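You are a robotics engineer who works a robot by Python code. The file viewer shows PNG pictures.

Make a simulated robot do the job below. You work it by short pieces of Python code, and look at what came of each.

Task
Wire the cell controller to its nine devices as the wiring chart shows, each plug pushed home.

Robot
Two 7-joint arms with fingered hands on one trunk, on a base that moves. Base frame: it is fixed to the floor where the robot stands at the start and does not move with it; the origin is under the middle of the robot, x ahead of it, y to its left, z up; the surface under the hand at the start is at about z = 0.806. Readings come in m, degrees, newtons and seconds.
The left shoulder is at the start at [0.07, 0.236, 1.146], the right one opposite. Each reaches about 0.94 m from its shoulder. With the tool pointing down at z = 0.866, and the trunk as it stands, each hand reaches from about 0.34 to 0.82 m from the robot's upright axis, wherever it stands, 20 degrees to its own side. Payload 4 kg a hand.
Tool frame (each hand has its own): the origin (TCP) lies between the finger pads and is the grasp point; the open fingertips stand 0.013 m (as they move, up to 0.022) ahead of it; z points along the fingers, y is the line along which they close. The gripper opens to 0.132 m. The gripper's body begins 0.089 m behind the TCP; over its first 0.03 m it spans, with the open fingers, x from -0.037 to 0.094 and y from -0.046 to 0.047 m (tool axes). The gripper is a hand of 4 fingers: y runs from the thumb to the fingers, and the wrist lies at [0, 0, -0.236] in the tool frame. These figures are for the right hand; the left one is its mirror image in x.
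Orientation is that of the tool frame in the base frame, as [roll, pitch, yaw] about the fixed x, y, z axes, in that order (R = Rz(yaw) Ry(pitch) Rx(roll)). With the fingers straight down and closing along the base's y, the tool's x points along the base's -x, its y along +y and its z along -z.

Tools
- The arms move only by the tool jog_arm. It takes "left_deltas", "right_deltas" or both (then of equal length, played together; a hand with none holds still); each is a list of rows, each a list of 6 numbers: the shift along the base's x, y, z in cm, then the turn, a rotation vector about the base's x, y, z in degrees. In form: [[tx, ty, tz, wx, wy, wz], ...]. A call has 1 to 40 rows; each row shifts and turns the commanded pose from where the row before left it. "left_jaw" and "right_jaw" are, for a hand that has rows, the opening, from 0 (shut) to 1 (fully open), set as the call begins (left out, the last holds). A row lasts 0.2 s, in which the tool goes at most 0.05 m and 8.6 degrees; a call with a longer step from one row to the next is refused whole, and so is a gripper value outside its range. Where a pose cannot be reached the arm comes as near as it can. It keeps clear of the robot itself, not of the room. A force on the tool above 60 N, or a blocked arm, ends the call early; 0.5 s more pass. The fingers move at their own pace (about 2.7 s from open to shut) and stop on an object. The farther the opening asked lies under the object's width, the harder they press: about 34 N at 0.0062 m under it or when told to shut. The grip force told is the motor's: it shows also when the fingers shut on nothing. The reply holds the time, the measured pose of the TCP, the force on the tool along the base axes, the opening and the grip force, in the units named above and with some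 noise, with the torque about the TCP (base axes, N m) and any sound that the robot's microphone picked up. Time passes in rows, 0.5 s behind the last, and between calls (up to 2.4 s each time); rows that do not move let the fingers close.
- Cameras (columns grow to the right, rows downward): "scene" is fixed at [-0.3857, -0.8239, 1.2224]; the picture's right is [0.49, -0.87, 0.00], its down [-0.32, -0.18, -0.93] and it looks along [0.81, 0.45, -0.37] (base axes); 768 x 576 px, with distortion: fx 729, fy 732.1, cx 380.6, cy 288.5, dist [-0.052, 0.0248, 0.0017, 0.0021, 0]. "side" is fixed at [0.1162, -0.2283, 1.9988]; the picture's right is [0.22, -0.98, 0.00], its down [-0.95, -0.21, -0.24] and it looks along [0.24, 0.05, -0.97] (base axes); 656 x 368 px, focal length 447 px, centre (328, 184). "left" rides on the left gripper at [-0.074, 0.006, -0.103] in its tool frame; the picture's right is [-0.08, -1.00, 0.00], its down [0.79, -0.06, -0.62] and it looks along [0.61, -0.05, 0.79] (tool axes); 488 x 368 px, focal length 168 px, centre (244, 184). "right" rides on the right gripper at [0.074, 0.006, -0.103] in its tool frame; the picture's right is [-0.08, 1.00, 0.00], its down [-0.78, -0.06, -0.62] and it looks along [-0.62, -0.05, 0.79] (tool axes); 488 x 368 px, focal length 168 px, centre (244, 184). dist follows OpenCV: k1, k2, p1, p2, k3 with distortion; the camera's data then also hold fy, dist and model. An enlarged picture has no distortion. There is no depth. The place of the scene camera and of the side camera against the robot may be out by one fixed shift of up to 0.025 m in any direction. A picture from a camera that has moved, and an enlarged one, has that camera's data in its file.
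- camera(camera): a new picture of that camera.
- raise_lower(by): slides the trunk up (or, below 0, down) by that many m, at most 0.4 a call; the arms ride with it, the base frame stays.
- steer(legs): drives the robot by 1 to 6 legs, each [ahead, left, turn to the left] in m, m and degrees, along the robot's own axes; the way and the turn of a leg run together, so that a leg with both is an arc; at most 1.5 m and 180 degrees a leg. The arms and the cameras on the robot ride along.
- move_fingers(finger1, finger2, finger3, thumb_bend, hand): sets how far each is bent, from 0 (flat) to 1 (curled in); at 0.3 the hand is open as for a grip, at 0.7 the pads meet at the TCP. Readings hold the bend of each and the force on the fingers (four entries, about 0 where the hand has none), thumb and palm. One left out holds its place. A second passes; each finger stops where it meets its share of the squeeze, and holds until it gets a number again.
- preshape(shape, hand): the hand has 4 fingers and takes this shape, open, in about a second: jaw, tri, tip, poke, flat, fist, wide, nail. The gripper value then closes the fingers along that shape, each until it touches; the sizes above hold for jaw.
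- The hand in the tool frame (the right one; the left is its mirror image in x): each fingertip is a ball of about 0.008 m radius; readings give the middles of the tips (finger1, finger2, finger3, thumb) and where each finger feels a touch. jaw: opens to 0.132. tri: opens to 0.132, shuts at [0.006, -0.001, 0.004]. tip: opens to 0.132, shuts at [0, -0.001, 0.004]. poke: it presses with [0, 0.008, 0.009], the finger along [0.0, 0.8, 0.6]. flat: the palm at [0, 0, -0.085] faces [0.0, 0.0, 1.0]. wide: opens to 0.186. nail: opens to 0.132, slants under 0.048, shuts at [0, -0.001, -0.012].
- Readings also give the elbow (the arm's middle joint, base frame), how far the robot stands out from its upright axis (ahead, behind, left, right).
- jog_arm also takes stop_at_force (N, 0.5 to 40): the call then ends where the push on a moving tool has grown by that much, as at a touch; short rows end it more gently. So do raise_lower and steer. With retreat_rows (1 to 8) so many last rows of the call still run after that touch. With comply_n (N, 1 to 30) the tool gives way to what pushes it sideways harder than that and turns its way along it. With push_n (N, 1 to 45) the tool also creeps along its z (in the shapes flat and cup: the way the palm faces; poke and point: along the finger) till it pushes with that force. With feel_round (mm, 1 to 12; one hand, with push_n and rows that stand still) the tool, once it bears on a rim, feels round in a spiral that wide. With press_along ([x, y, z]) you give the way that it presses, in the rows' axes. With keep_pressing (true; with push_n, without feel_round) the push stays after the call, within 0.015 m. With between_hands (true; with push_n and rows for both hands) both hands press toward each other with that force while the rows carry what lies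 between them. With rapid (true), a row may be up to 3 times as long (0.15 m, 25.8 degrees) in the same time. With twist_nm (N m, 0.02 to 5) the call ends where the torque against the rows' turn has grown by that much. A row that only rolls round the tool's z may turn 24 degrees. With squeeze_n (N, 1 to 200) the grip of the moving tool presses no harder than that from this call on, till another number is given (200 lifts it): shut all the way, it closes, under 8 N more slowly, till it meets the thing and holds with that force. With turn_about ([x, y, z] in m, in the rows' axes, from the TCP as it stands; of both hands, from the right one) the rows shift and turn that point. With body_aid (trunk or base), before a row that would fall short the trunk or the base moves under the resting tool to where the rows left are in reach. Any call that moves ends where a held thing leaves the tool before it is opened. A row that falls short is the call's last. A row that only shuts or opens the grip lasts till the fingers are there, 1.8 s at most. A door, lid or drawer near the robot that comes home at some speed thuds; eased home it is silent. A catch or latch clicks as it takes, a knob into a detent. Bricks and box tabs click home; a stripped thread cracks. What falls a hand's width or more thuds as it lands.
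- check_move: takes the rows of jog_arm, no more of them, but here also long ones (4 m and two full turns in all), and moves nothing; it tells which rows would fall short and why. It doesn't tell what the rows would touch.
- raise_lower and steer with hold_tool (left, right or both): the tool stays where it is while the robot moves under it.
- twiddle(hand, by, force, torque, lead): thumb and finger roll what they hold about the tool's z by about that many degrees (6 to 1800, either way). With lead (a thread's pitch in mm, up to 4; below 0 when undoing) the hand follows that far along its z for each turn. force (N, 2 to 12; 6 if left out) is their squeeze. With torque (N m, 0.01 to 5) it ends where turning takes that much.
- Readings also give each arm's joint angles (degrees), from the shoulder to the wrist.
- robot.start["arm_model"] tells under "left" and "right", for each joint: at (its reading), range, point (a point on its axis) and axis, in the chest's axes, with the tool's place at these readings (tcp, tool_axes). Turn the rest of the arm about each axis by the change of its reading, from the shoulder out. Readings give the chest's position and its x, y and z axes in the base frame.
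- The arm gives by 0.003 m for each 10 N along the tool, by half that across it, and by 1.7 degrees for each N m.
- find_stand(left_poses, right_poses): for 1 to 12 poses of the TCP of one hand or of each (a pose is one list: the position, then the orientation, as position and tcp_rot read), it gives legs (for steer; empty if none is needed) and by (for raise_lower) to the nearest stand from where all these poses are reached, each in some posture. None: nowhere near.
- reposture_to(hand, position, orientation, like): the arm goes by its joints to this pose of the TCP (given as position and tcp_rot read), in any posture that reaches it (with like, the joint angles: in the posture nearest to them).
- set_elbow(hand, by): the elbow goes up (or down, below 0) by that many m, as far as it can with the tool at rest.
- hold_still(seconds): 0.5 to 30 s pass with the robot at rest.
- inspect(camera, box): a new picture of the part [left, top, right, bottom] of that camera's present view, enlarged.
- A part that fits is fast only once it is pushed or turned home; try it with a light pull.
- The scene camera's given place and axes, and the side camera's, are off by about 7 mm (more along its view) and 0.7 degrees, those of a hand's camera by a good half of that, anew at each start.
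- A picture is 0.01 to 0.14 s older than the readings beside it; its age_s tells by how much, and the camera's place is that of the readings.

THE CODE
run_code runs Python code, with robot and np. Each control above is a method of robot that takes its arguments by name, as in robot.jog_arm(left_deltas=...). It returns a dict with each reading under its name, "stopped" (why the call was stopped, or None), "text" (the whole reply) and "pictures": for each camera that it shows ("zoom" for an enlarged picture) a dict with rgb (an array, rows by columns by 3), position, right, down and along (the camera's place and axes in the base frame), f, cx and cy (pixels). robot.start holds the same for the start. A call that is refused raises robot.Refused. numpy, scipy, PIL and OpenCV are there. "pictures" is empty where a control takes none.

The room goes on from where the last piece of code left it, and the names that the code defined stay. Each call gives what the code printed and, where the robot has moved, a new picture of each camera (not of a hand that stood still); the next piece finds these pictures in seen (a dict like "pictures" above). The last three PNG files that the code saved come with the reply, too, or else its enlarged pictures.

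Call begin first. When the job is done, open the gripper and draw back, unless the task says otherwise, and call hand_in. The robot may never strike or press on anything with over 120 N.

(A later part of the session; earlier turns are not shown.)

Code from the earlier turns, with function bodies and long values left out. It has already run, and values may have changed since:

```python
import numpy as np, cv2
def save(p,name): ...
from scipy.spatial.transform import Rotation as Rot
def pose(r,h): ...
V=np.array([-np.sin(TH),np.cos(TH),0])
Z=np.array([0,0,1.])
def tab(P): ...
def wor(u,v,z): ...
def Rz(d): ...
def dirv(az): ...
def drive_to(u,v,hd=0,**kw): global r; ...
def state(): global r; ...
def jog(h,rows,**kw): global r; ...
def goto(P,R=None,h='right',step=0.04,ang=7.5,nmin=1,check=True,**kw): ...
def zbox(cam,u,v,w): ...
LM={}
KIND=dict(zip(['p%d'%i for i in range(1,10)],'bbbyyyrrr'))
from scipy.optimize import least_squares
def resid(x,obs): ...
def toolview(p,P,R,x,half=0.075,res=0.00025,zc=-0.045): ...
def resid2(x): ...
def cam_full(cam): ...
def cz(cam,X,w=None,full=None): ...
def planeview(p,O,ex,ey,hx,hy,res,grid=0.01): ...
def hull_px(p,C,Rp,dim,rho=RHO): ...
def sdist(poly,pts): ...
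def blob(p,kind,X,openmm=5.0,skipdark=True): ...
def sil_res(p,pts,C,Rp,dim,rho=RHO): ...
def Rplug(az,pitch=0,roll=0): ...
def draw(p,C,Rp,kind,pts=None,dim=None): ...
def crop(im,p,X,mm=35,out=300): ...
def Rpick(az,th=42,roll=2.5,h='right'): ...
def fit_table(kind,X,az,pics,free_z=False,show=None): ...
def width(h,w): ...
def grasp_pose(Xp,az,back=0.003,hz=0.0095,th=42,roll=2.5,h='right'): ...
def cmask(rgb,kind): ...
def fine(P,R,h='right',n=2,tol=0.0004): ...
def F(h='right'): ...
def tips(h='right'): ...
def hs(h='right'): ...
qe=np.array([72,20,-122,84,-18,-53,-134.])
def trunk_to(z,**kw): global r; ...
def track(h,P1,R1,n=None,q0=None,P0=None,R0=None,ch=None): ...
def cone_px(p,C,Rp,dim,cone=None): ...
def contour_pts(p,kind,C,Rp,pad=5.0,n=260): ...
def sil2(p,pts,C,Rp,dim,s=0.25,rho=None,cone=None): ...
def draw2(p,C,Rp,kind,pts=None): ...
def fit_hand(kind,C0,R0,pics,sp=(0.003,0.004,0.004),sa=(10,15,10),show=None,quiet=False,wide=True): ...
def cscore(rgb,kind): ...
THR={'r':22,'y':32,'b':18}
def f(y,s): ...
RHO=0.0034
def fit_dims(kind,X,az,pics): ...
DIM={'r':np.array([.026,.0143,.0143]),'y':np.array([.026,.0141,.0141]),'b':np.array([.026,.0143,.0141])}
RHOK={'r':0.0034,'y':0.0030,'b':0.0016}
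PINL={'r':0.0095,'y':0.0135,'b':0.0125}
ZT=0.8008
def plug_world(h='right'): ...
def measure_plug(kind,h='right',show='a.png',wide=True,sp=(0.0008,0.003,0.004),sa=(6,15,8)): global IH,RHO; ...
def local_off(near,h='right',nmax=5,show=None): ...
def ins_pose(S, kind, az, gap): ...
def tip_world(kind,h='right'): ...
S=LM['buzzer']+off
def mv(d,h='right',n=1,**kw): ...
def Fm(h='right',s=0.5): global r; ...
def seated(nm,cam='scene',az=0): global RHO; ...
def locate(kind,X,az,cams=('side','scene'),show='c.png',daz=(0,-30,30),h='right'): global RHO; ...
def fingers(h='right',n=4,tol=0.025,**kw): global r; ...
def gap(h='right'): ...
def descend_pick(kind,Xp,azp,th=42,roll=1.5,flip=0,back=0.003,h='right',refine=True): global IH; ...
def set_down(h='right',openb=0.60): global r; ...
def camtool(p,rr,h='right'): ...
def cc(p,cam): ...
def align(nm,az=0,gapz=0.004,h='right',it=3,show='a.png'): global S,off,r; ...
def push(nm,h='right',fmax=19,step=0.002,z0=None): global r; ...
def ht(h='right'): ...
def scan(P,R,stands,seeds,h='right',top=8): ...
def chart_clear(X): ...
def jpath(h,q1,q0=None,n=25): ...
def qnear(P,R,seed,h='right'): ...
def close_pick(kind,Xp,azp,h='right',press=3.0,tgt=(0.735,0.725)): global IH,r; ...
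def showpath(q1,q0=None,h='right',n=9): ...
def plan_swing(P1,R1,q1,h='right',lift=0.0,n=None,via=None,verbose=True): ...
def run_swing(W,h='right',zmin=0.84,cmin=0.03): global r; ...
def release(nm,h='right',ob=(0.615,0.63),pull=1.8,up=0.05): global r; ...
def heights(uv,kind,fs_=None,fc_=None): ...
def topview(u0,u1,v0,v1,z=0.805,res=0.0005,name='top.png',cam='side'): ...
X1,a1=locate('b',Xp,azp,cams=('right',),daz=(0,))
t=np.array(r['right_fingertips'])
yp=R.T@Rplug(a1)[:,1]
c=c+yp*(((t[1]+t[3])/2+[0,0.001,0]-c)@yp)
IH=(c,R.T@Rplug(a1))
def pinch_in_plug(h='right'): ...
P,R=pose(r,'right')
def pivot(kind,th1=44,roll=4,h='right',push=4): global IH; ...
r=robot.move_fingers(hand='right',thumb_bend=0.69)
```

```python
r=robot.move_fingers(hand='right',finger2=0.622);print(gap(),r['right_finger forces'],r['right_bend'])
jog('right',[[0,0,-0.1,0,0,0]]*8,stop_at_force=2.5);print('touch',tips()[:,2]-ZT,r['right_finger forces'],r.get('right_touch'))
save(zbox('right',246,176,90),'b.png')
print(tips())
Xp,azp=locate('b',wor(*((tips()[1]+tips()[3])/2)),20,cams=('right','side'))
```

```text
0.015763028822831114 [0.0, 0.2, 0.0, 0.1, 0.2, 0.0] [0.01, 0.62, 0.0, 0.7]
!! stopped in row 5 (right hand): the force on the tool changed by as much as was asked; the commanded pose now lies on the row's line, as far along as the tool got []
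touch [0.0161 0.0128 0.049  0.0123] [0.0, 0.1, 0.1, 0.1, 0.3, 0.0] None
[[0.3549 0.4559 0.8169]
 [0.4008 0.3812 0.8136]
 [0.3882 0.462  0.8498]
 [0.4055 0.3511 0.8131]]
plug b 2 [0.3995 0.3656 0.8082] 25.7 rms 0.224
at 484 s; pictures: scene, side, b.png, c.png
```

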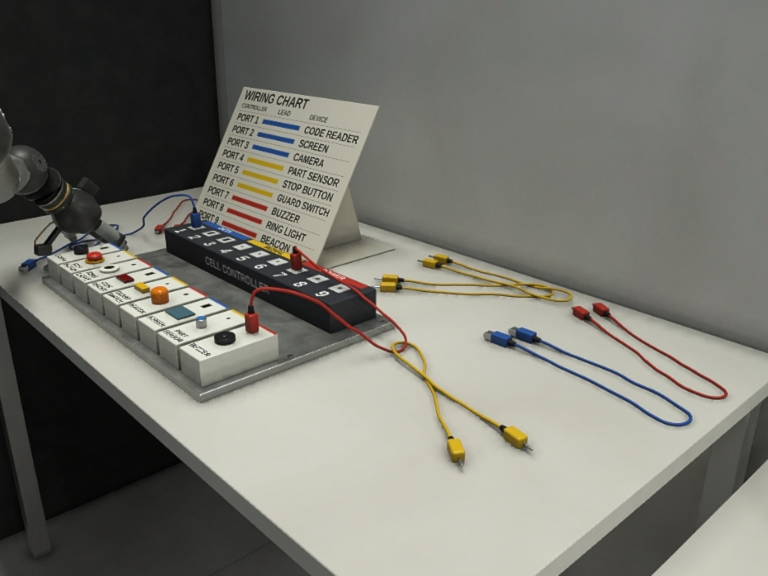

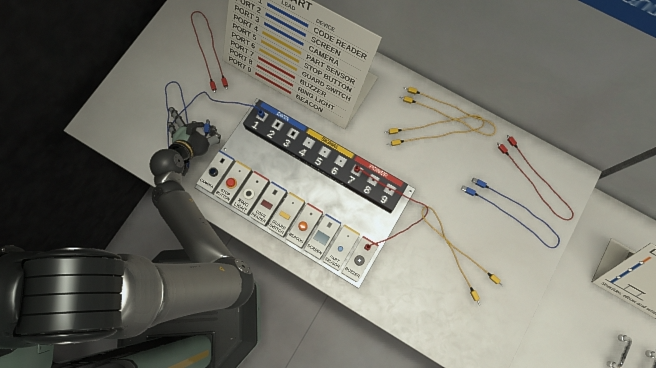

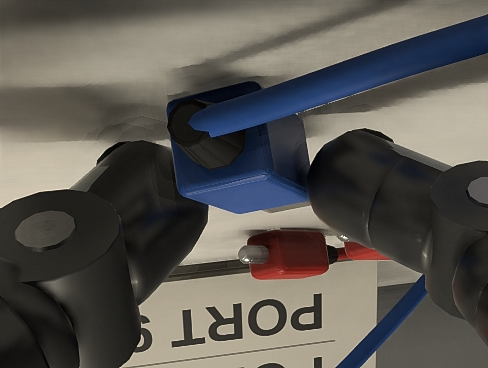

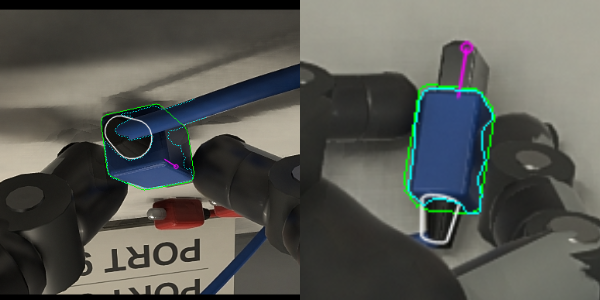

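```python
P,R=pose(r,'right');t=np.array(r['right_fingertips']);pv=R@((t[1]+t[3])/2)
d=(-0.0075*dirv(22)+0.0006*Z)*100/6
jog('right',[[float(d[0]),float(d[1]),float(d[2]),0,0,2.0]]*6,turn_about=[float(x) for x in pv],stop_at_force=4)
Xp,azp=locate('b',Xp,25,cams=('right','side'),daz=(0,));print(tips())
jog('right',[[0,0,-0.08,0,0,0]]*6,stop_at_force=3)
r=robot.move_fingers(hand='right',finger2=0.735,thumb_bend=0.735);hs();print(tips()[:,2]-ZT)
P,R=pose(r,'right');t=np.array(r['right_fingertips']);yp=R.T@Rplug(azp)[:,1]
c=R.T@(Xp-P);c=c+yp*(((t[1]+t[3])/2+[0,0.001,0]-c)@yp);IH=(c,R.T@Rplug(azp))
jog('right',[[0,0,0.4,0,0,0]]*3+[[0,0,1,0,0,0]]*2);measure_plug('b',sp=(0.002,0.003,0.003));print(pinch_in_plug())
```

```text
plug b 2 [0.3924 0.3619 0.8079] 36.9 rms 0.2
[[0.3303 0.4412 0.8178]
 [0.3903 0.3774 0.8149]
 [0.3615 0.454  0.8508]
 [0.401  0.3488 0.8146]]
!! stopped in row 5 (right hand): the force on the tool changed by as much as was asked; the commanded pose now lies on the row's line, as far along as the tool got []
488.4 fingers bend [0.01, 0.63, 0.0, 0.7] F [0.1, 10.5, 0.0, 0.0, 10.7, 0.0] grip 10.9 w 0.099 [[0.0232, 0.1027, -0.0133], [0.0002, 0.0179, 0.0063], [-0.024, 0.1041, -0.0135], [0.0001, -0.0073, 0.0016]] [None, [-0.0011, 0.013, 0.0061], None, [0.0009, -0.0011, 0.0034]]
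[0.0152 0.0114 0.0482 0.0131]
fit 1 d [-0.7  1.   0.2] rot [-4.5  0.1 -3.7] off [] rms 0.207
in hand [7.3 5.8 3.8] phi 45.2 axis [ 0.837  0.547 -0.002]
[ 5.1 -1.9  4.7]
at 490 s; pictures: scene, right, side, c.png, a.png
```

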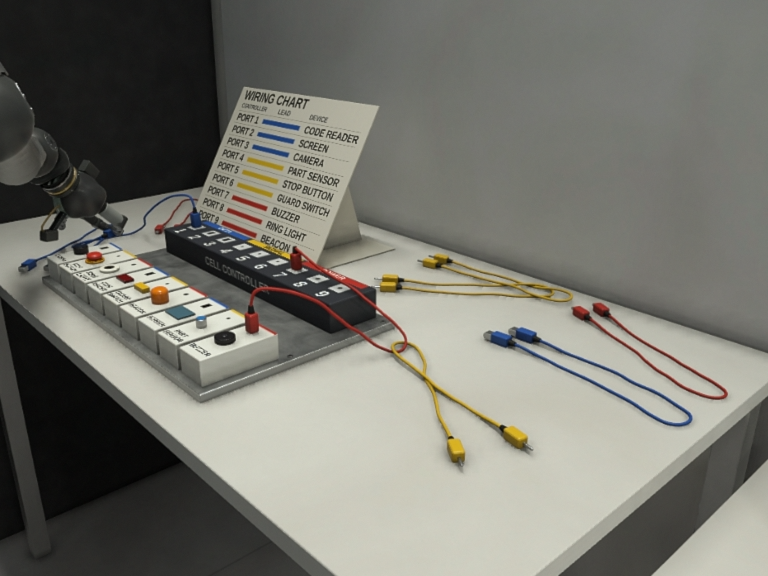

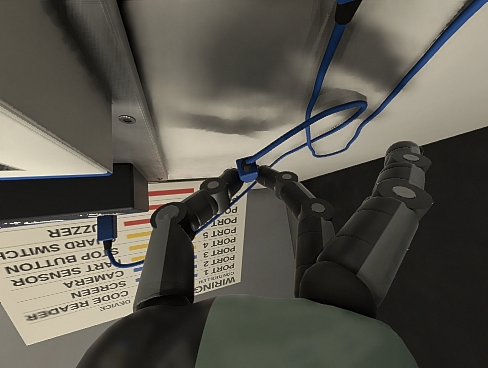

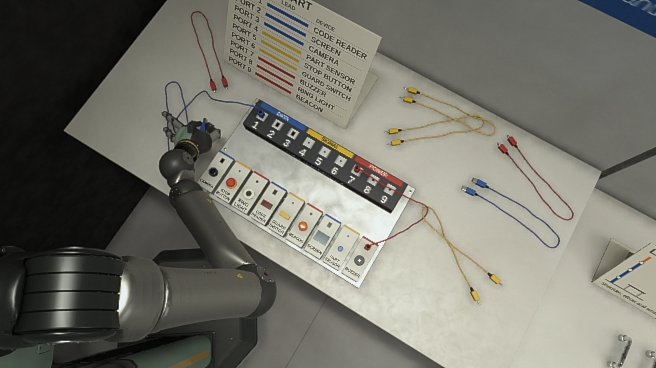

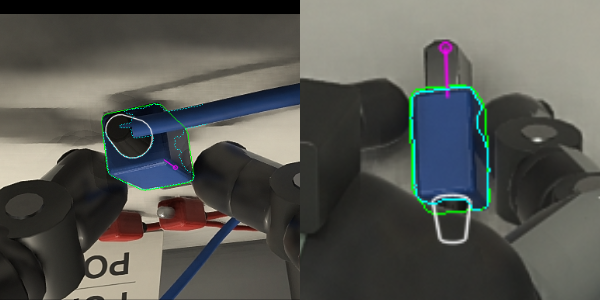

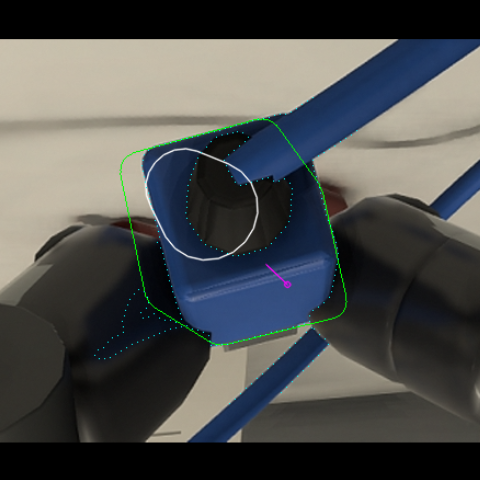

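```python
THR['b']=13
def refit(kind,h='right',show='a.png',yaws=(0,-12,12),rolls=(0,-10,10),pitches=(0,)):
    global IH,RHO
    RHO=RHOK[kind];C0,R0=plug_world(h);P,R=pose(r,h);z=cz(h,C0,62)
    pts=contour_pts(z,kind,C0,R0,pad=6,n=200)
    def un(y): return C0+R0@y[:3],R0@Rot.from_rotvec(y[3:6]*50).as_matrix()
    f=lambda y,s:np.r_[sil2(z,pts,*un(y),DIM[kind],s),y[:3]/np.array([0.001,0.004,0.004])*0.4,np.degrees(y[3:]*50)/30*0.4]
    best=None
    for a in yaws:
      for b in rolls:
        for c in pitches:
            y=np.r_[0,0,0,np.radians([b,c,a])/50]
            for s_ in (1.0,0.25): s=least_squares(f,y,args=(s_,),x_scale=0.001,max_nfev=20);y=s.x
            if best is None or s.cost<best.cost: best=s
    C,Rp=un(best.x);IH=(R.T@(C-P),R.T@Rp)
    print('refit',(best.x[:3]*1000).round(1),np.degrees(best.x[3:]*50).round(1),'rms',np.sqrt((best.fun**2).mean()).round(3),'pinch',pinch_in_plug(h),'phi %.1f'%np.degrees(np.arctan2(-IH[1][0,0],IH[1][2,0])))
    save(crop(draw2(z,C,Rp,kind,pts),z,C,mm=22,out=480),show)
refit('b')
Pi,Ri=ins_pose(LM['code'],'b',0,0.03);print(tab(Ri[:,2]),tab(Ri[:,1]))
res=scan(Pi,Ri,[(u,v,1.42,hd) for u in(-0.24,-0.17) for v in(0.15,0.26) for hd in(0,20,35)],[np.array([1,22,-20,110,14,-50,107.]),qe])
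print(r['right_joint angles'])
```

```text
refit [-0.7  0.4  0.2] [-2.1  0.5 -9.5] rms 0.159 pinch [ 6.1 -1.6  4.5] phi 46.3
[ 0.7107 -0.1312 -0.6911] [-0.1819 -0.9833 -0.0003]
(38, (-0.24, 0.15, 1.42, 0), array([  63.,   16., -108.,   89.,  -46.,  -70., -113.]))
(35, (-0.17, 0.26, 1.42, 0), array([ -9.,  14., -38., 107.,  49., -49.,  93.]))
(34, (-0.24, 0.26, 1.42, 0), array([ -0.,  11., -34.,  98.,  40., -51.,  98.]))
(34, (-0.24, 0.26, 1.42, 20), array([-17.,  16., -16., 110.,  43., -51., 101.]))
(33, (-0.24, 0.15, 1.42, 20), array([  51.,   40.,  -94.,  103.,  -51.,  -81., -107.]))
(31, (-0.17, 0.15, 1.42, 0), array([  54.,   19., -102.,   98.,  -53.,  -82., -110.]))
(30, (-0.24, 0.15, 1.42, 35), array([  36.,   56.,  -82.,  112.,  -48.,  -85., -105.]))
(27, (-0.24, 0.26, 1.42, 0), array([  70.,   31., -120.,   99.,  -26.,  -66., -124.]))
[-4.9, 32.2, -37.3, 100.6, 19.7, -46.7, -46.8]
at 490 s; pictures: a.png
```

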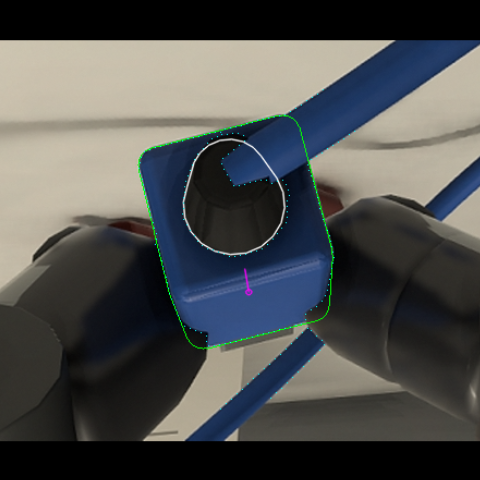

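```python
goto(wor(0.38,0.345,0.93),step=0.015)
fingers(finger3=1.0,finger1=0.56,n=5);hs()
drive_to(-0.21,0.26,18,hold_tool='right')
Pi,Ri=ins_pose(LM['code'],'b',0,0.06);Pi=Pi+wor(0.04,0.17,0)
q=qnear(Pi,Ri,[-17,16,-16,110,43,-51,101]);W=plan_swing(Pi,Ri,q,lift=0.02)
```

```text
496.5 fingers bend [0.56, 0.63, 1.0, 0.7] F [0.0, 10.4, 0.1, 0.1, 10.5, 0.0] grip 10.0 w 0.0302 [[0.0226, 0.0313, 0.0054], [0.0002, 0.0179, 0.0063], [-0.0232, -0.0219, -0.0435], [0.0, -0.0075, 0.002]] [None, [-0.0011, 0.0132, 0.0061], None, [0.0012, -0.0009, 0.0034]]
base [-0.2132  0.2601  0.    ] 18.0 None
  [  4.  21. -38. 105.  17. -53. -24.] [0.379 0.332 0.943] zmin 0.891 chart 0.214 dev 0.003 [ 0.69  0.31 -0.66]
  [ -0.  16. -37. 106.  32. -51.   1.] [0.377 0.316 0.95 ] zmin 0.878 chart 0.235 dev 0.003 [ 0.74  0.24 -0.62]
  [ -2.  10. -36. 105.  45. -48.  25.] [0.375 0.3   0.95 ] zmin 0.878 chart 0.247 dev 0.002 [ 0.77  0.14 -0.62]
  [ -1.   3. -34. 101.  58. -46.  51.] [0.373 0.284 0.943] zmin 0.884 chart 0.248 dev 0.002 [ 0.77  0.01 -0.64]
  [  1.  -5. -31.  96.  70. -45.  76.] [0.371 0.268 0.931] zmin 0.903 chart 0.236 dev 0.003 [ 0.71 -0.13 -0.69]
at 501 s; pictures: scene, right, left, side
```

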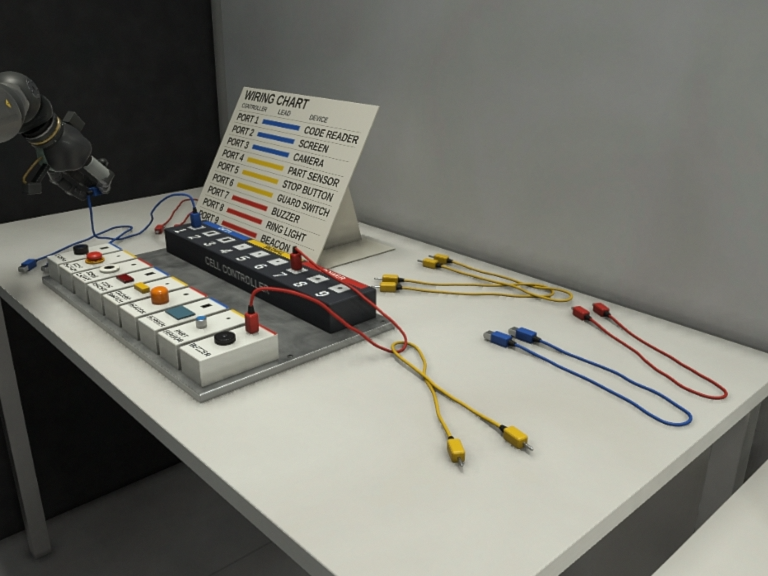

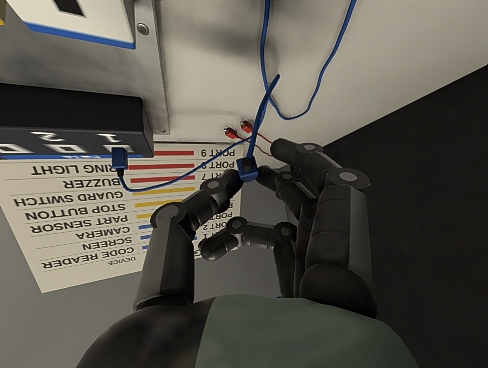

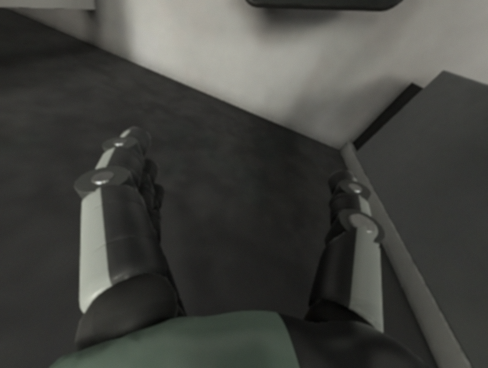

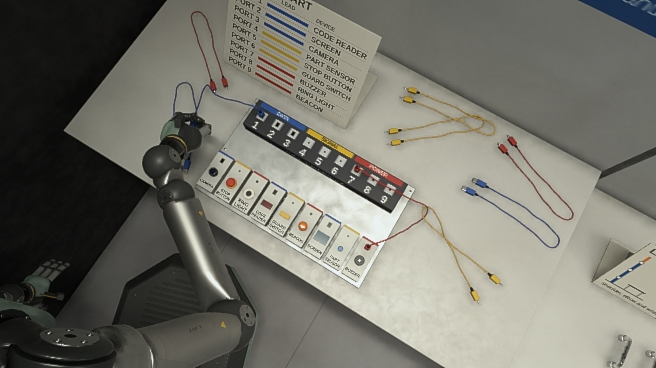

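```python
Pi,Ri=ins_pose(LM['code'],'b',0,0.075);Pi=Pi+wor(0.06,0.11,0)
q=qnear(Pi,Ri,[-17,16,-16,110,43,-51,101]);W=plan_swing(Pi,Ri,q,lift=0.025,via=0.03*V)
run_swing(W,zmin=0.88);state();print(F())
measure_plug('b')
```

```text
[  5.  20. -39. 104.  19. -55. -25.] [0.383 0.337 0.948] zmin 0.899 chart 0.214 dev 0.002 [ 0.69  0.29 -0.66]
  [  3.  16. -38. 105.  35. -54.  -2.] [0.385 0.321 0.961] zmin 0.890 chart 0.236 dev 0.003 [ 0.74  0.22 -0.63]
  [  0.  11. -36. 105.  47. -52.  23.] [0.387 0.293 0.964] zmin 0.890 chart 0.244 dev 0.003 [ 0.77  0.12 -0.63]
  [ -1.   6. -32. 105.  57. -50.  49.] [0.389 0.254 0.958] zmin 0.897 chart 0.244 dev 0.002 [ 0.76 -0.   -0.65]
  [ -0.   2. -26. 103.  65. -51.  76.] [0.391 0.208 0.946] zmin 0.917 chart 0.226 dev 0.002 [ 0.71 -0.13 -0.69]
swung [-0.8, 0.6, -25.9, 103.1, 66.3, -49.9, 74.4] [0.0, 10.1, 0.0, 0.0, 10.4, 0.1]
[0.1 0.9 0. ]
fit 1 d [ 0.1  0.2 -2.6] rot [-0.2 11.6 -1.8] off [] rms 0.163
in hand [9.5 5.8 5.1] phi 35.2 axis [ 0.199  0.028 -0.98 ]
at 507 s; pictures: scene, right, side, a.png
```

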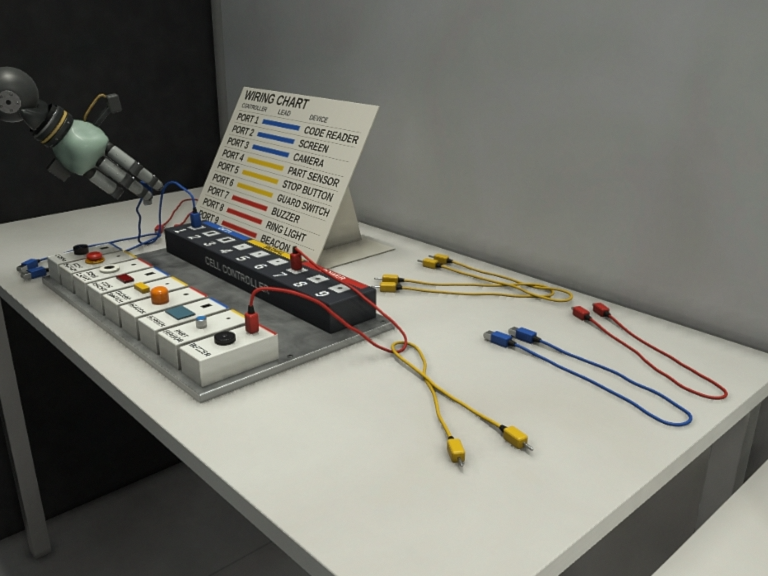

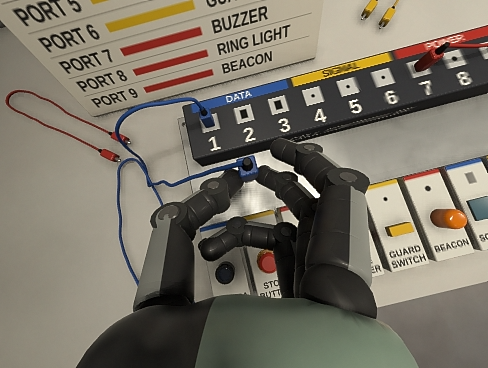

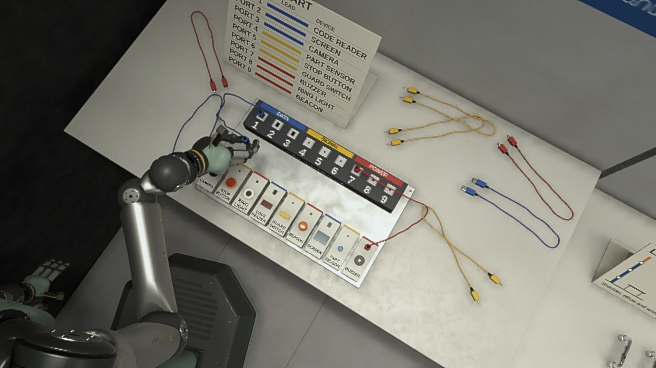

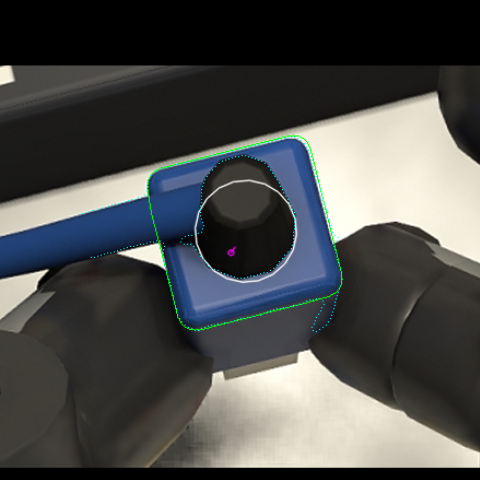

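```python
C0,R0=plug_world();z=cz('right',C0,62);sc_=cscore(z['rgb'],'b')
save(np.hstack([z['rgb'],np.dstack([np.clip(sc_*8+40,0,255).astype(np.uint8)]*3)]),'b.png')
print(sc_[230:300:6,200:320:12].round())
```

```text
[[ 65.  63.  62.  60.  59.  58.  65.  82.  81.  76.]
 [ 71.  64.  62.  60.  63.  77.  80.  77.  65.  42.]
 [ 78.  62.  63.  76.  84.  77.  62.  47.  18.  12.]
 [ 84.  77.  81.  79.  67.  48.  18.  11.  10.  11.]
 [ 82.  83.  73.  49.  15.  12.  12.  11.  10.  11.]
 [ 53.  47.  18.  11.  10.  11.  11.  11.  11.  11.]
 [ 11.  10.   9.   9.  12.  12.  10.  10.  11.  12.]
 [ 11.  12.  10.  12.  13.  12.  11.  10.  11.  11.]
 [ 10.  14.  12.  13.  12.  12.  11.  12.  11.   1.]
 [  4.  13.  11.  12.  12.  12.  13.  12.  10.   2.]
 [ -0.   6.   9.  11.  11.  12.  13.  -2.  -9.   2.]
 [ -0.  -1.   8.  12.  13.  -3. -13. -13.   1.   2.]]
at 507 s; pictures: b.png
```

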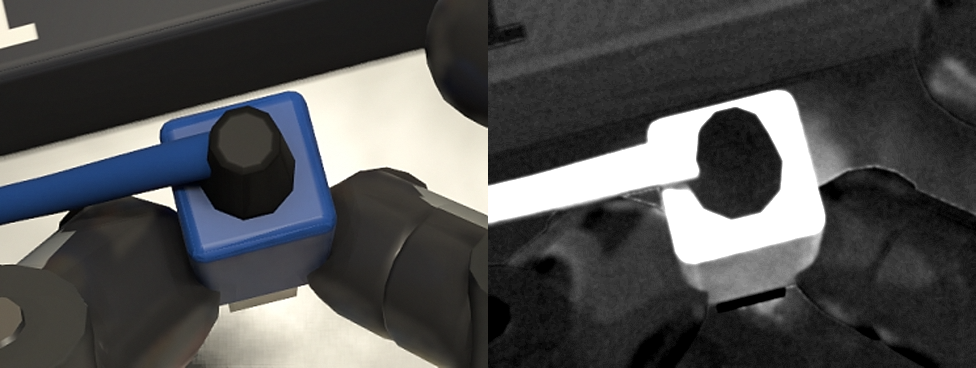

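```python
def cscore(rgb,kind):
    f=cv2.GaussianBlur(rgb,(0,0),1.2).astype(float)/np.array([1.045,1.01,0.94]);R_,G,B=f[...,0],f[...,1],f[...,2]
    if kind=='r': return R_-(G+B)/2-1.0*np.maximum(G-B-8,0)
    if kind=='y': return (R_+G)/2-B-1.0*np.maximum(R_*0.7-G,0)*3
    if kind=='b': return B-(R_+G)/2-0.03*(R_+G)/2
THR['b']=6.5
refit('b',yaws=(0,),rolls=(0,),pitches=(0,-10));IHok=IH
Pi,Ri=ins_pose(LM['code'],'b',0,0.05)
goto(Pi+wor(0.05,0,0),Ri,step=0.012,stop_at_force=4);print(F(),r['stopped'])
Pi,Ri=ins_pose(LM['code'],'b',0,0.025)
goto(Pi,Ri,step=0.012,stop_at_force=4);print(F(),r['stopped'],r['right_joint angles']);state()
measure_plug('b',show='b.png',wide=False,sp=(0.0003,0.003,0.004));off=local_off('code')
```

```text
refit [-0.6 -0.1  2.1] [  0.1 -11.6   0.2] rms 0.133 pinch [ 6.4 -1.3  4.3] phi 46.6
[-0.3  0.7 -0.7] None
[-0.3  0.6 -0.1] None [-20.3, 10.1, -16.4, 112.1, 46.8, -46.0, 91.2]
fit 1 d [-0.1 -0.1 -0.1] rot [-0.1 -0.4 -0.2] off [] rms 0.147
in hand [8.2 6.1 3.4] phi 47.0 axis [-0.01   0.003 -1.   ]
offset [-0.3  0.  -0.5] ['stop', 'beacon', 'p4', 'p3', 'camera'] rms 0.13
at 516 s; pictures: scene, right, side, a.png, b.png
```

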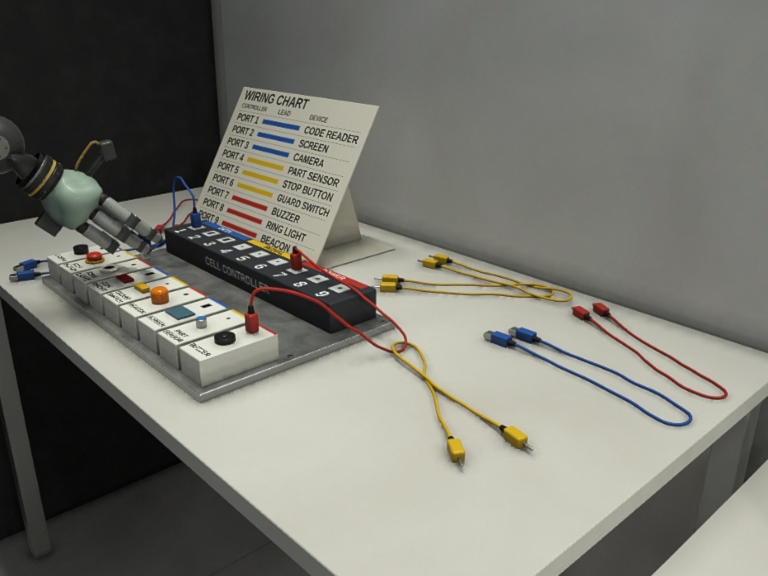

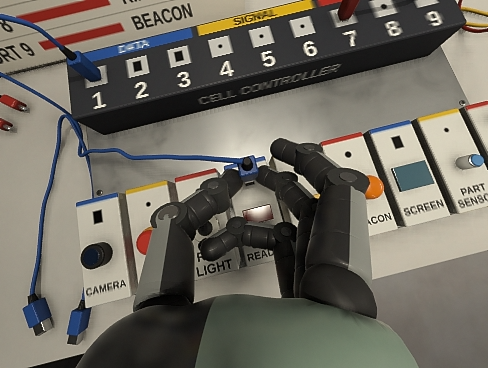

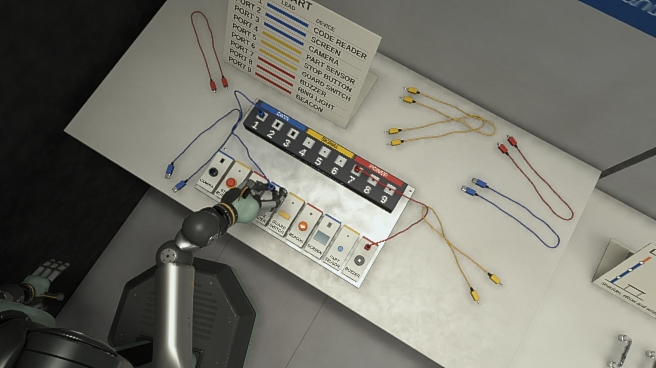

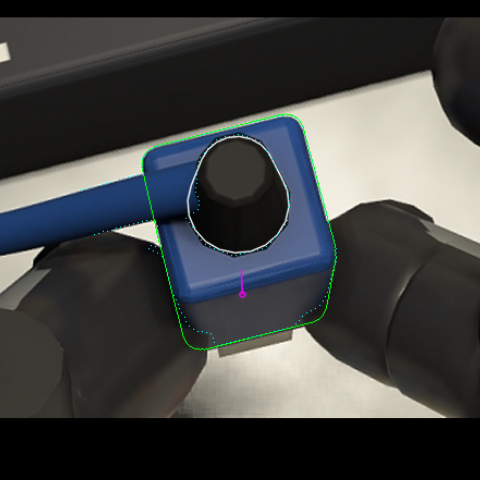

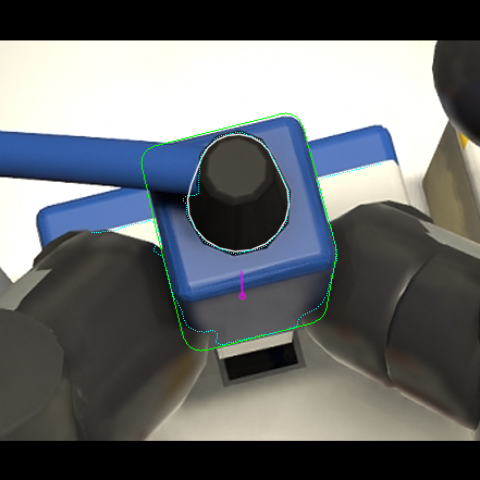

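```python
def push(nm,h='right',fmax=19,step=0.002,dmax=None,F0=None):
    global r,F00
    kind=KIND[nm];F00=Fm(h) if F0 is None else F0;snap=False
    for i in range(22):
        mv(-step*Z,h,stop_at_force=9);snap='snap' in r['text'];f_=Fm(h)-F00;snap=snap or 'snap' in r['text']
        d=-(tab(tip_world(kind,h)-S)[2])*1000
        print('  d %.1f'%d,f_.round(1),r[h+'_finger forces'],'gap %.1f'%(gap(h)*1000))
        if snap: print('SNAP');return True
        if d<1.5 and f_[2]>5: print('MISSED?');return False
        if f_[2]>fmax or d>(dmax or PINL[kind]*1000+6): print('LIMIT');return False
    return False
def align(nm,az=0,gapz=0.004,h='right',it=2,show='a.png'):
    global S,off,r
    kind=KIND[nm]
    for i in range(it+1):
        state()
        if i<2: measure_plug(kind,h,wide=False,show=show,sp=(0.0002,0.003,0.004))
        o=local_off(nm,h)
        if o is not None: off=o
        S=LM[nm]+off;Pi,Ri=ins_pose(S,kind,az,gapz);P,R=pose(r,h)
        e=tab(tip_world(kind,h)-S)*1000;ang=np.linalg.norm(Rot.from_matrix(Ri@R.T).as_rotvec(degrees=True))
        print('  tip-socket',e.round(1),'angle %.1f'%ang)
        if (np.hypot(e[0],e[1])<0.7 and abs(e[2]-gapz*1000)<2.5 and ang<1.5) or i==it: break
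        goto(Pi,Ri,h,step=0.012,check=False,stop_at_force=5)
        if r['stopped']: raise RuntimeError('touched')
    return e
align('code',0)
ok=push('code',dmax=5.8,fmax=10);print(r.get('right_touch'))
C,Rp=plug_world();z=cz('scene',C);save(draw2(z,C-off,Rp,'b'),'b.png');save(zbox('right',246,172,60),'c.png')
```

```text
fit 1 d [-0.1  0.  -0. ] rot [ 1.  0. -0.] off [] rms 0.161
in hand [8.3 6.1 3.4] phi 47.0 axis [-0.009  0.003 -1.   ]
offset [-0.3  0.1 -0.5] ['stop', 'beacon', 'p4', 'p3', 'camera'] rms 0.12
  tip-socket [-1.1  1.  25.9] angle 0.9
fit 1 d [-0.   0.1  0.1] rot [-0.   0.1  0.1] off [] rms 0.173
in hand [8.3 6.2 3.3] phi 46.9 axis [ 0.002  0.    -1.   ]
offset [-0.6 -1.3 -0.5] ['ring', 'stop', 'beacon', 'p4', 'p3'] rms 0.33
  tip-socket [-1.   1.1  4.1] angle 0.5
offset [-0.5 -1.2 -1.1] ['ring', 'stop', 'beacon', 'p4', 'p3'] rms 0.32
  tip-socket [ 0.9 -0.3  3.9] angle 0.1
  d -3.2 [ 0.1  0.3 -0.1] [0.0, 10.0, 0.0, 0.0, 10.2, 0.1] gap 10.9
  d -1.5 [-0.2 -0.2 -0.3] [0.0, 10.1, 0.1, 0.0, 10.2, 0.1] gap 10.9
  d 0.4 [ 0.2  0.3 -0.2] [0.0, 10.2, 0.1, 0.1, 10.4, 0.0] gap 9.1
  d 1.0 [0.1 1.  1.5] [0.0, 10.4, 0.0, 0.1, 11.6, 0.0] gap 10.1
  d 1.8 [-0.2  1.7  2.9] [0.0, 10.3, 0.1, 0.1, 12.3, 0.1] gap 10.5
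  d 4.3 [-0.4  0.9  3.1] [0.0, 10.6, 0.0, 0.0, 12.0, 0.0] gap 9.1
  d 5.5 [-0.6  0.7  4.1] [0.0, 10.9, 0.1, 0.0, 11.9, 0.0] gap 9.1
  d 6.4 [-1.4  0.3  6.2] [0.0, 11.4, 0.1, 0.0, 11.9, 0.0] gap 9.1
LIMIT
[None, [0.0008, 0.0127, 0.0058], None, [-0.0004, -0.0016, 0.0029]]
at 529 s; pictures: scene, right, side, a.png, b.png, c.png
```

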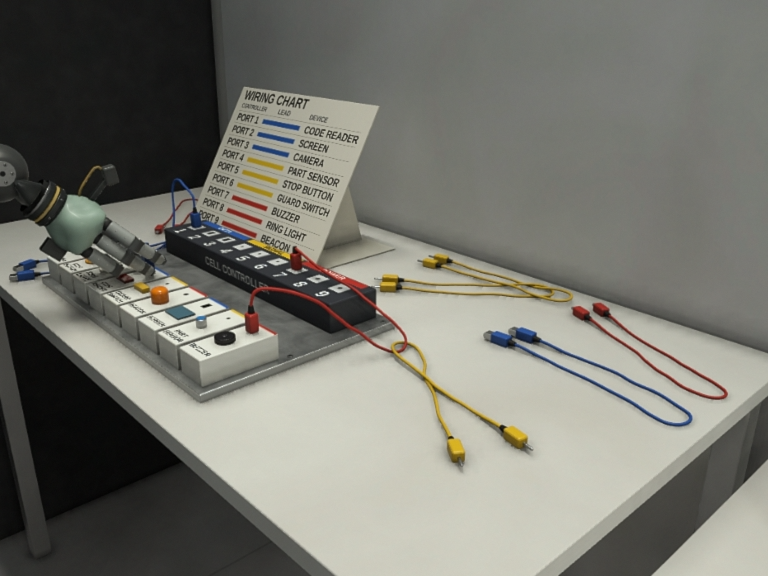

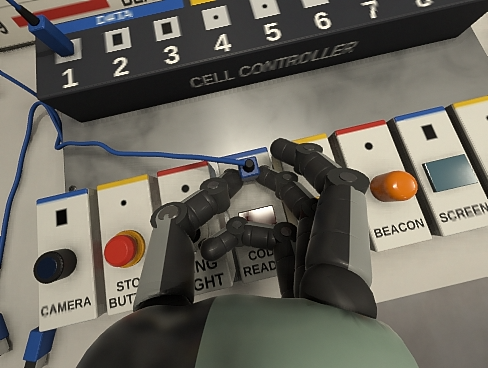

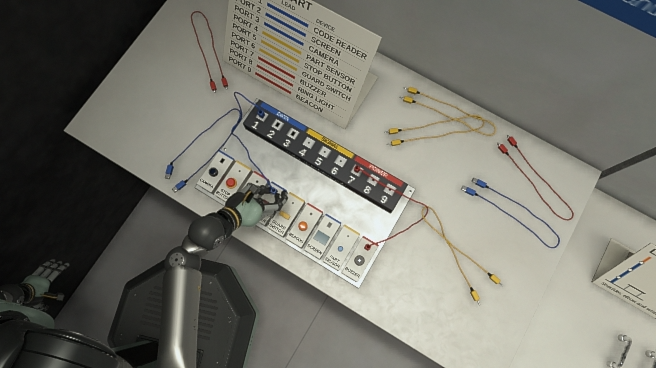

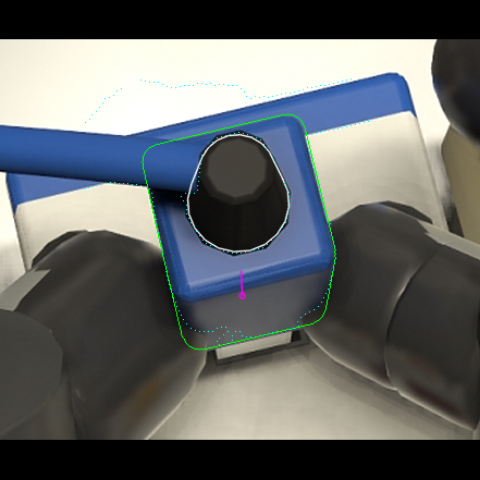

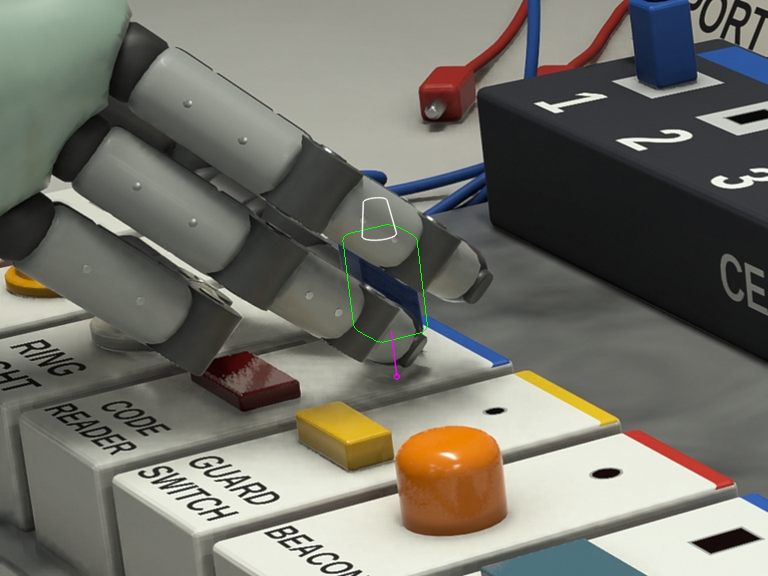

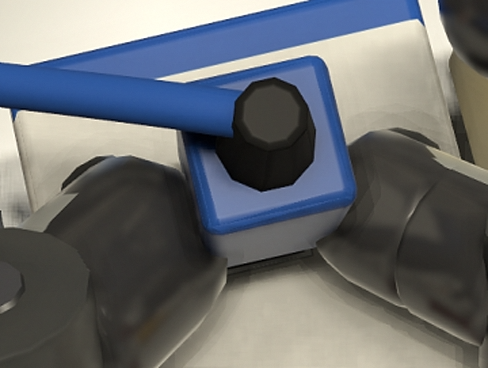

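```python
mv(-0.0015*Z,stop_at_force=6);print(Fm()-F00,r.get('right_touch'))
def unload(h='right'):
    for i in range(6):
        f_=(Fm(h)-F00)[2]
        if f_<1.0: break
        mv(float(np.clip(f_/3000,0.001,0.003))*Z,h)
    print('unloaded',Fm(h)-F00)
unload()
C,Rp=plug_world();print('depth',tab(tip_world('b')-S))
r=robot.move_fingers(hand='right',finger2=0.615,thumb_bend=0.675);print(gap(),r['right_finger forces'],r['right_bend'])
mv(wor(0.0035,0,0.010),n=4,stop_at_force=3);print(F(),r['right_finger forces'])
save(zbox('right',246,172,70),'a.png');save(cz('scene',C),'b.png')
P,R=pose(r,'right');IH=(R.T@(C-P),R.T@Rp);print(pinch_in_plug())
```

```text
[-0.8721  1.0694  6.87  ] [None, [0.0, 0.0132, 0.006], None, [-0.0004, -0.0003, 0.0038]]
unloaded [ 0.0873 -2.0049 -0.48  ]
depth [ 0.0011  0.0007 -0.0052]
0.02190474904283103 [0.0, 0.0, 0.0, 0.0, 0.0, 0.1] [0.56, 0.61, 1.0, 0.67]
[ 0.5  0.7 -0.1] [0.0, 0.0, 0.1, 0.0, 0.0, 0.0]
[-2.4 -2.   2.6]
at 537 s; pictures: scene, right, side, a.png, b.png
```

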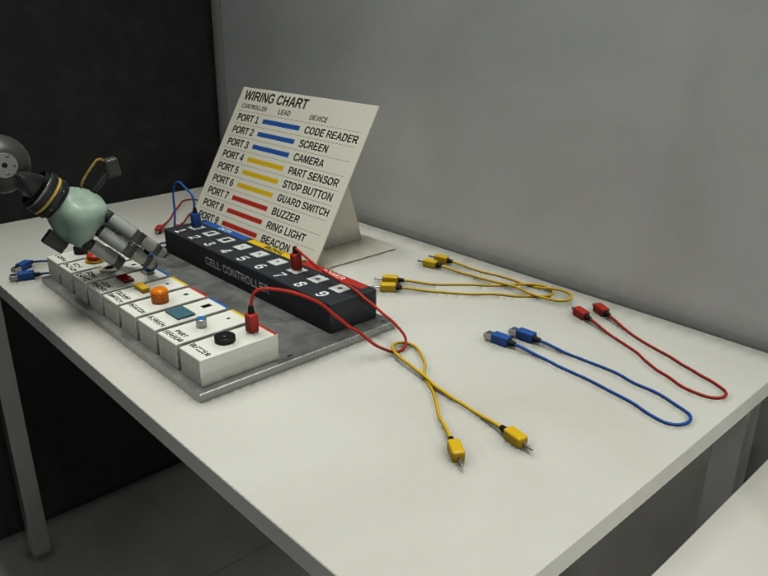

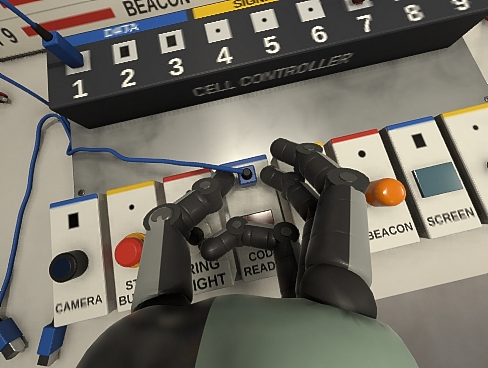

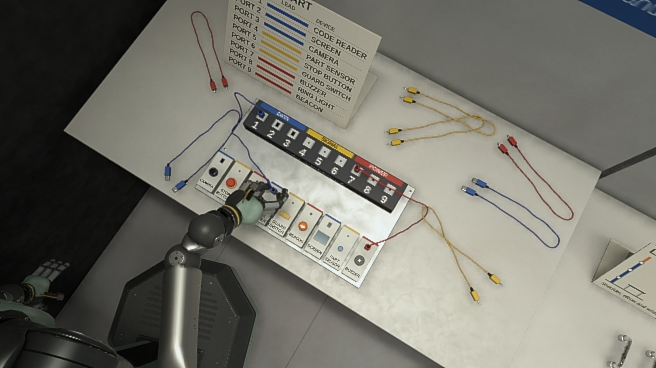

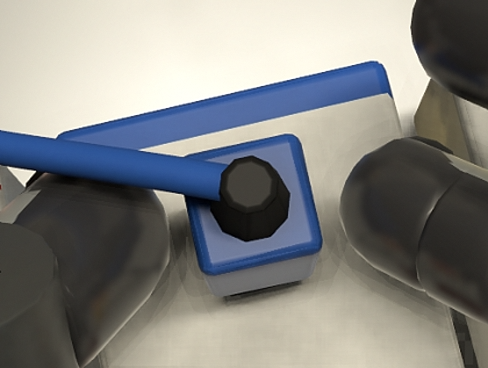

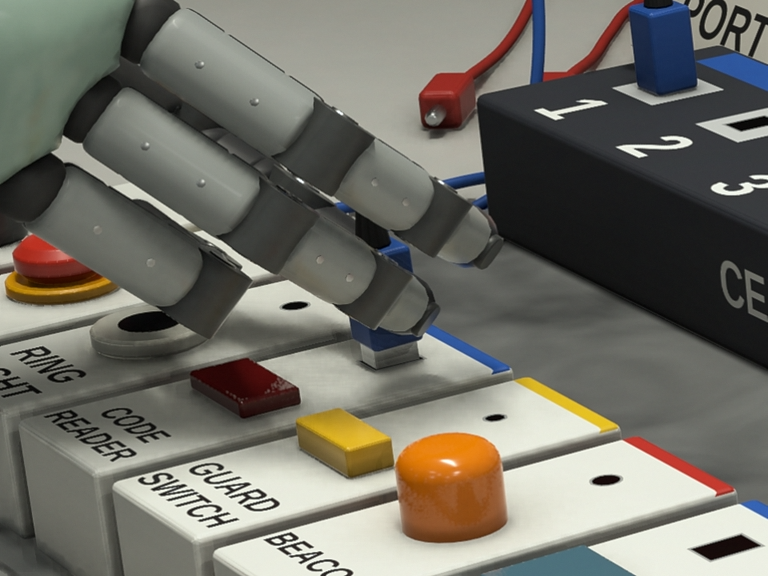

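```python
mv(wor(0.0005,0.001,0.002))
P,R=pose(r,'right');IH=(R.T@(C-P),R.T@Rp)
r=robot.move_fingers(hand='right',finger2=0.735,thumb_bend=0.735);hs()
ok=push('code',F0=F00)
if ok:
    release('code',pull=1.0);save(seated('code',az=0),'a.png')
    topview(0.17,0.62,0.0,0.55,name='b.png')
```

```text
537.9 fingers bend [0.56, 0.64, 1.0, 0.69] F [0.1, 9.4, 0.1, 0.1, 8.7, 0.0] grip 8.9 w 0.0317 [[0.0226, 0.0313, 0.0054], [0.0, 0.0171, 0.0063], [-0.0232, -0.0219, -0.0435], [0.0003, -0.0089, 0.0031]] [None, [-0.0016, 0.0126, 0.0058], None, [0.001, -0.0011, 0.0035]]
  d 6.1 [-0.6 -1.1  4.5] [0.0, 10.5, 0.0, 0.0, 9.5, 0.1] gap 10.2
  d 6.6 [-0.3 -1.8  6.7] [0.0, 11.6, 0.0, 0.1, 9.5, 0.1] gap 10.2
  d 7.3 [-0.7 -1.2  9.2] [0.0, 11.7, 0.1, 0.0, 10.2, 0.1] gap 10.2
  d 8.9 [-0.7 -1.6 10.4] [0.0, 12.1, 0.1, 0.0, 10.4, 0.1] gap 10.2
  d 16.0 [-0.  -1.6  2.8] [0.0, 8.5, 0.0, 0.0, 6.9, 0.0] gap 5.0
  d 16.3 [-0.6 -1.9  5.1] [0.1, 9.1, 0.0, 0.0, 7.0, 0.0] gap 4.8
  d 15.5 [-0.3 -2.7  8.4] [0.0, 10.0, 0.0, 0.1, 7.6, 0.0] gap 4.8
  d 16.8 [-0.8 -2.7  8.4] [0.0, 10.5, 0.1, 0.1, 7.7, 0.0] gap 4.8
>> heard: snap
  d 20.3 [-0.2 -3.   9.2] [0.0, 10.9, 0.0, 0.0, 8.9, 0.0] gap 4.9
SNAP
pull -0.4 N after 10.5 mm
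gap 0.0281 [0.1, 0.0, 0.1, 0.0, 0.1, 0.1] [0.56, 0.61, 1.0, 0.62]
[ 0.  -0.1  0.1] None
[ 1.  -0.1  0.1] None
at 564 s; pictures: scene, right, side, a.png, b.png
```

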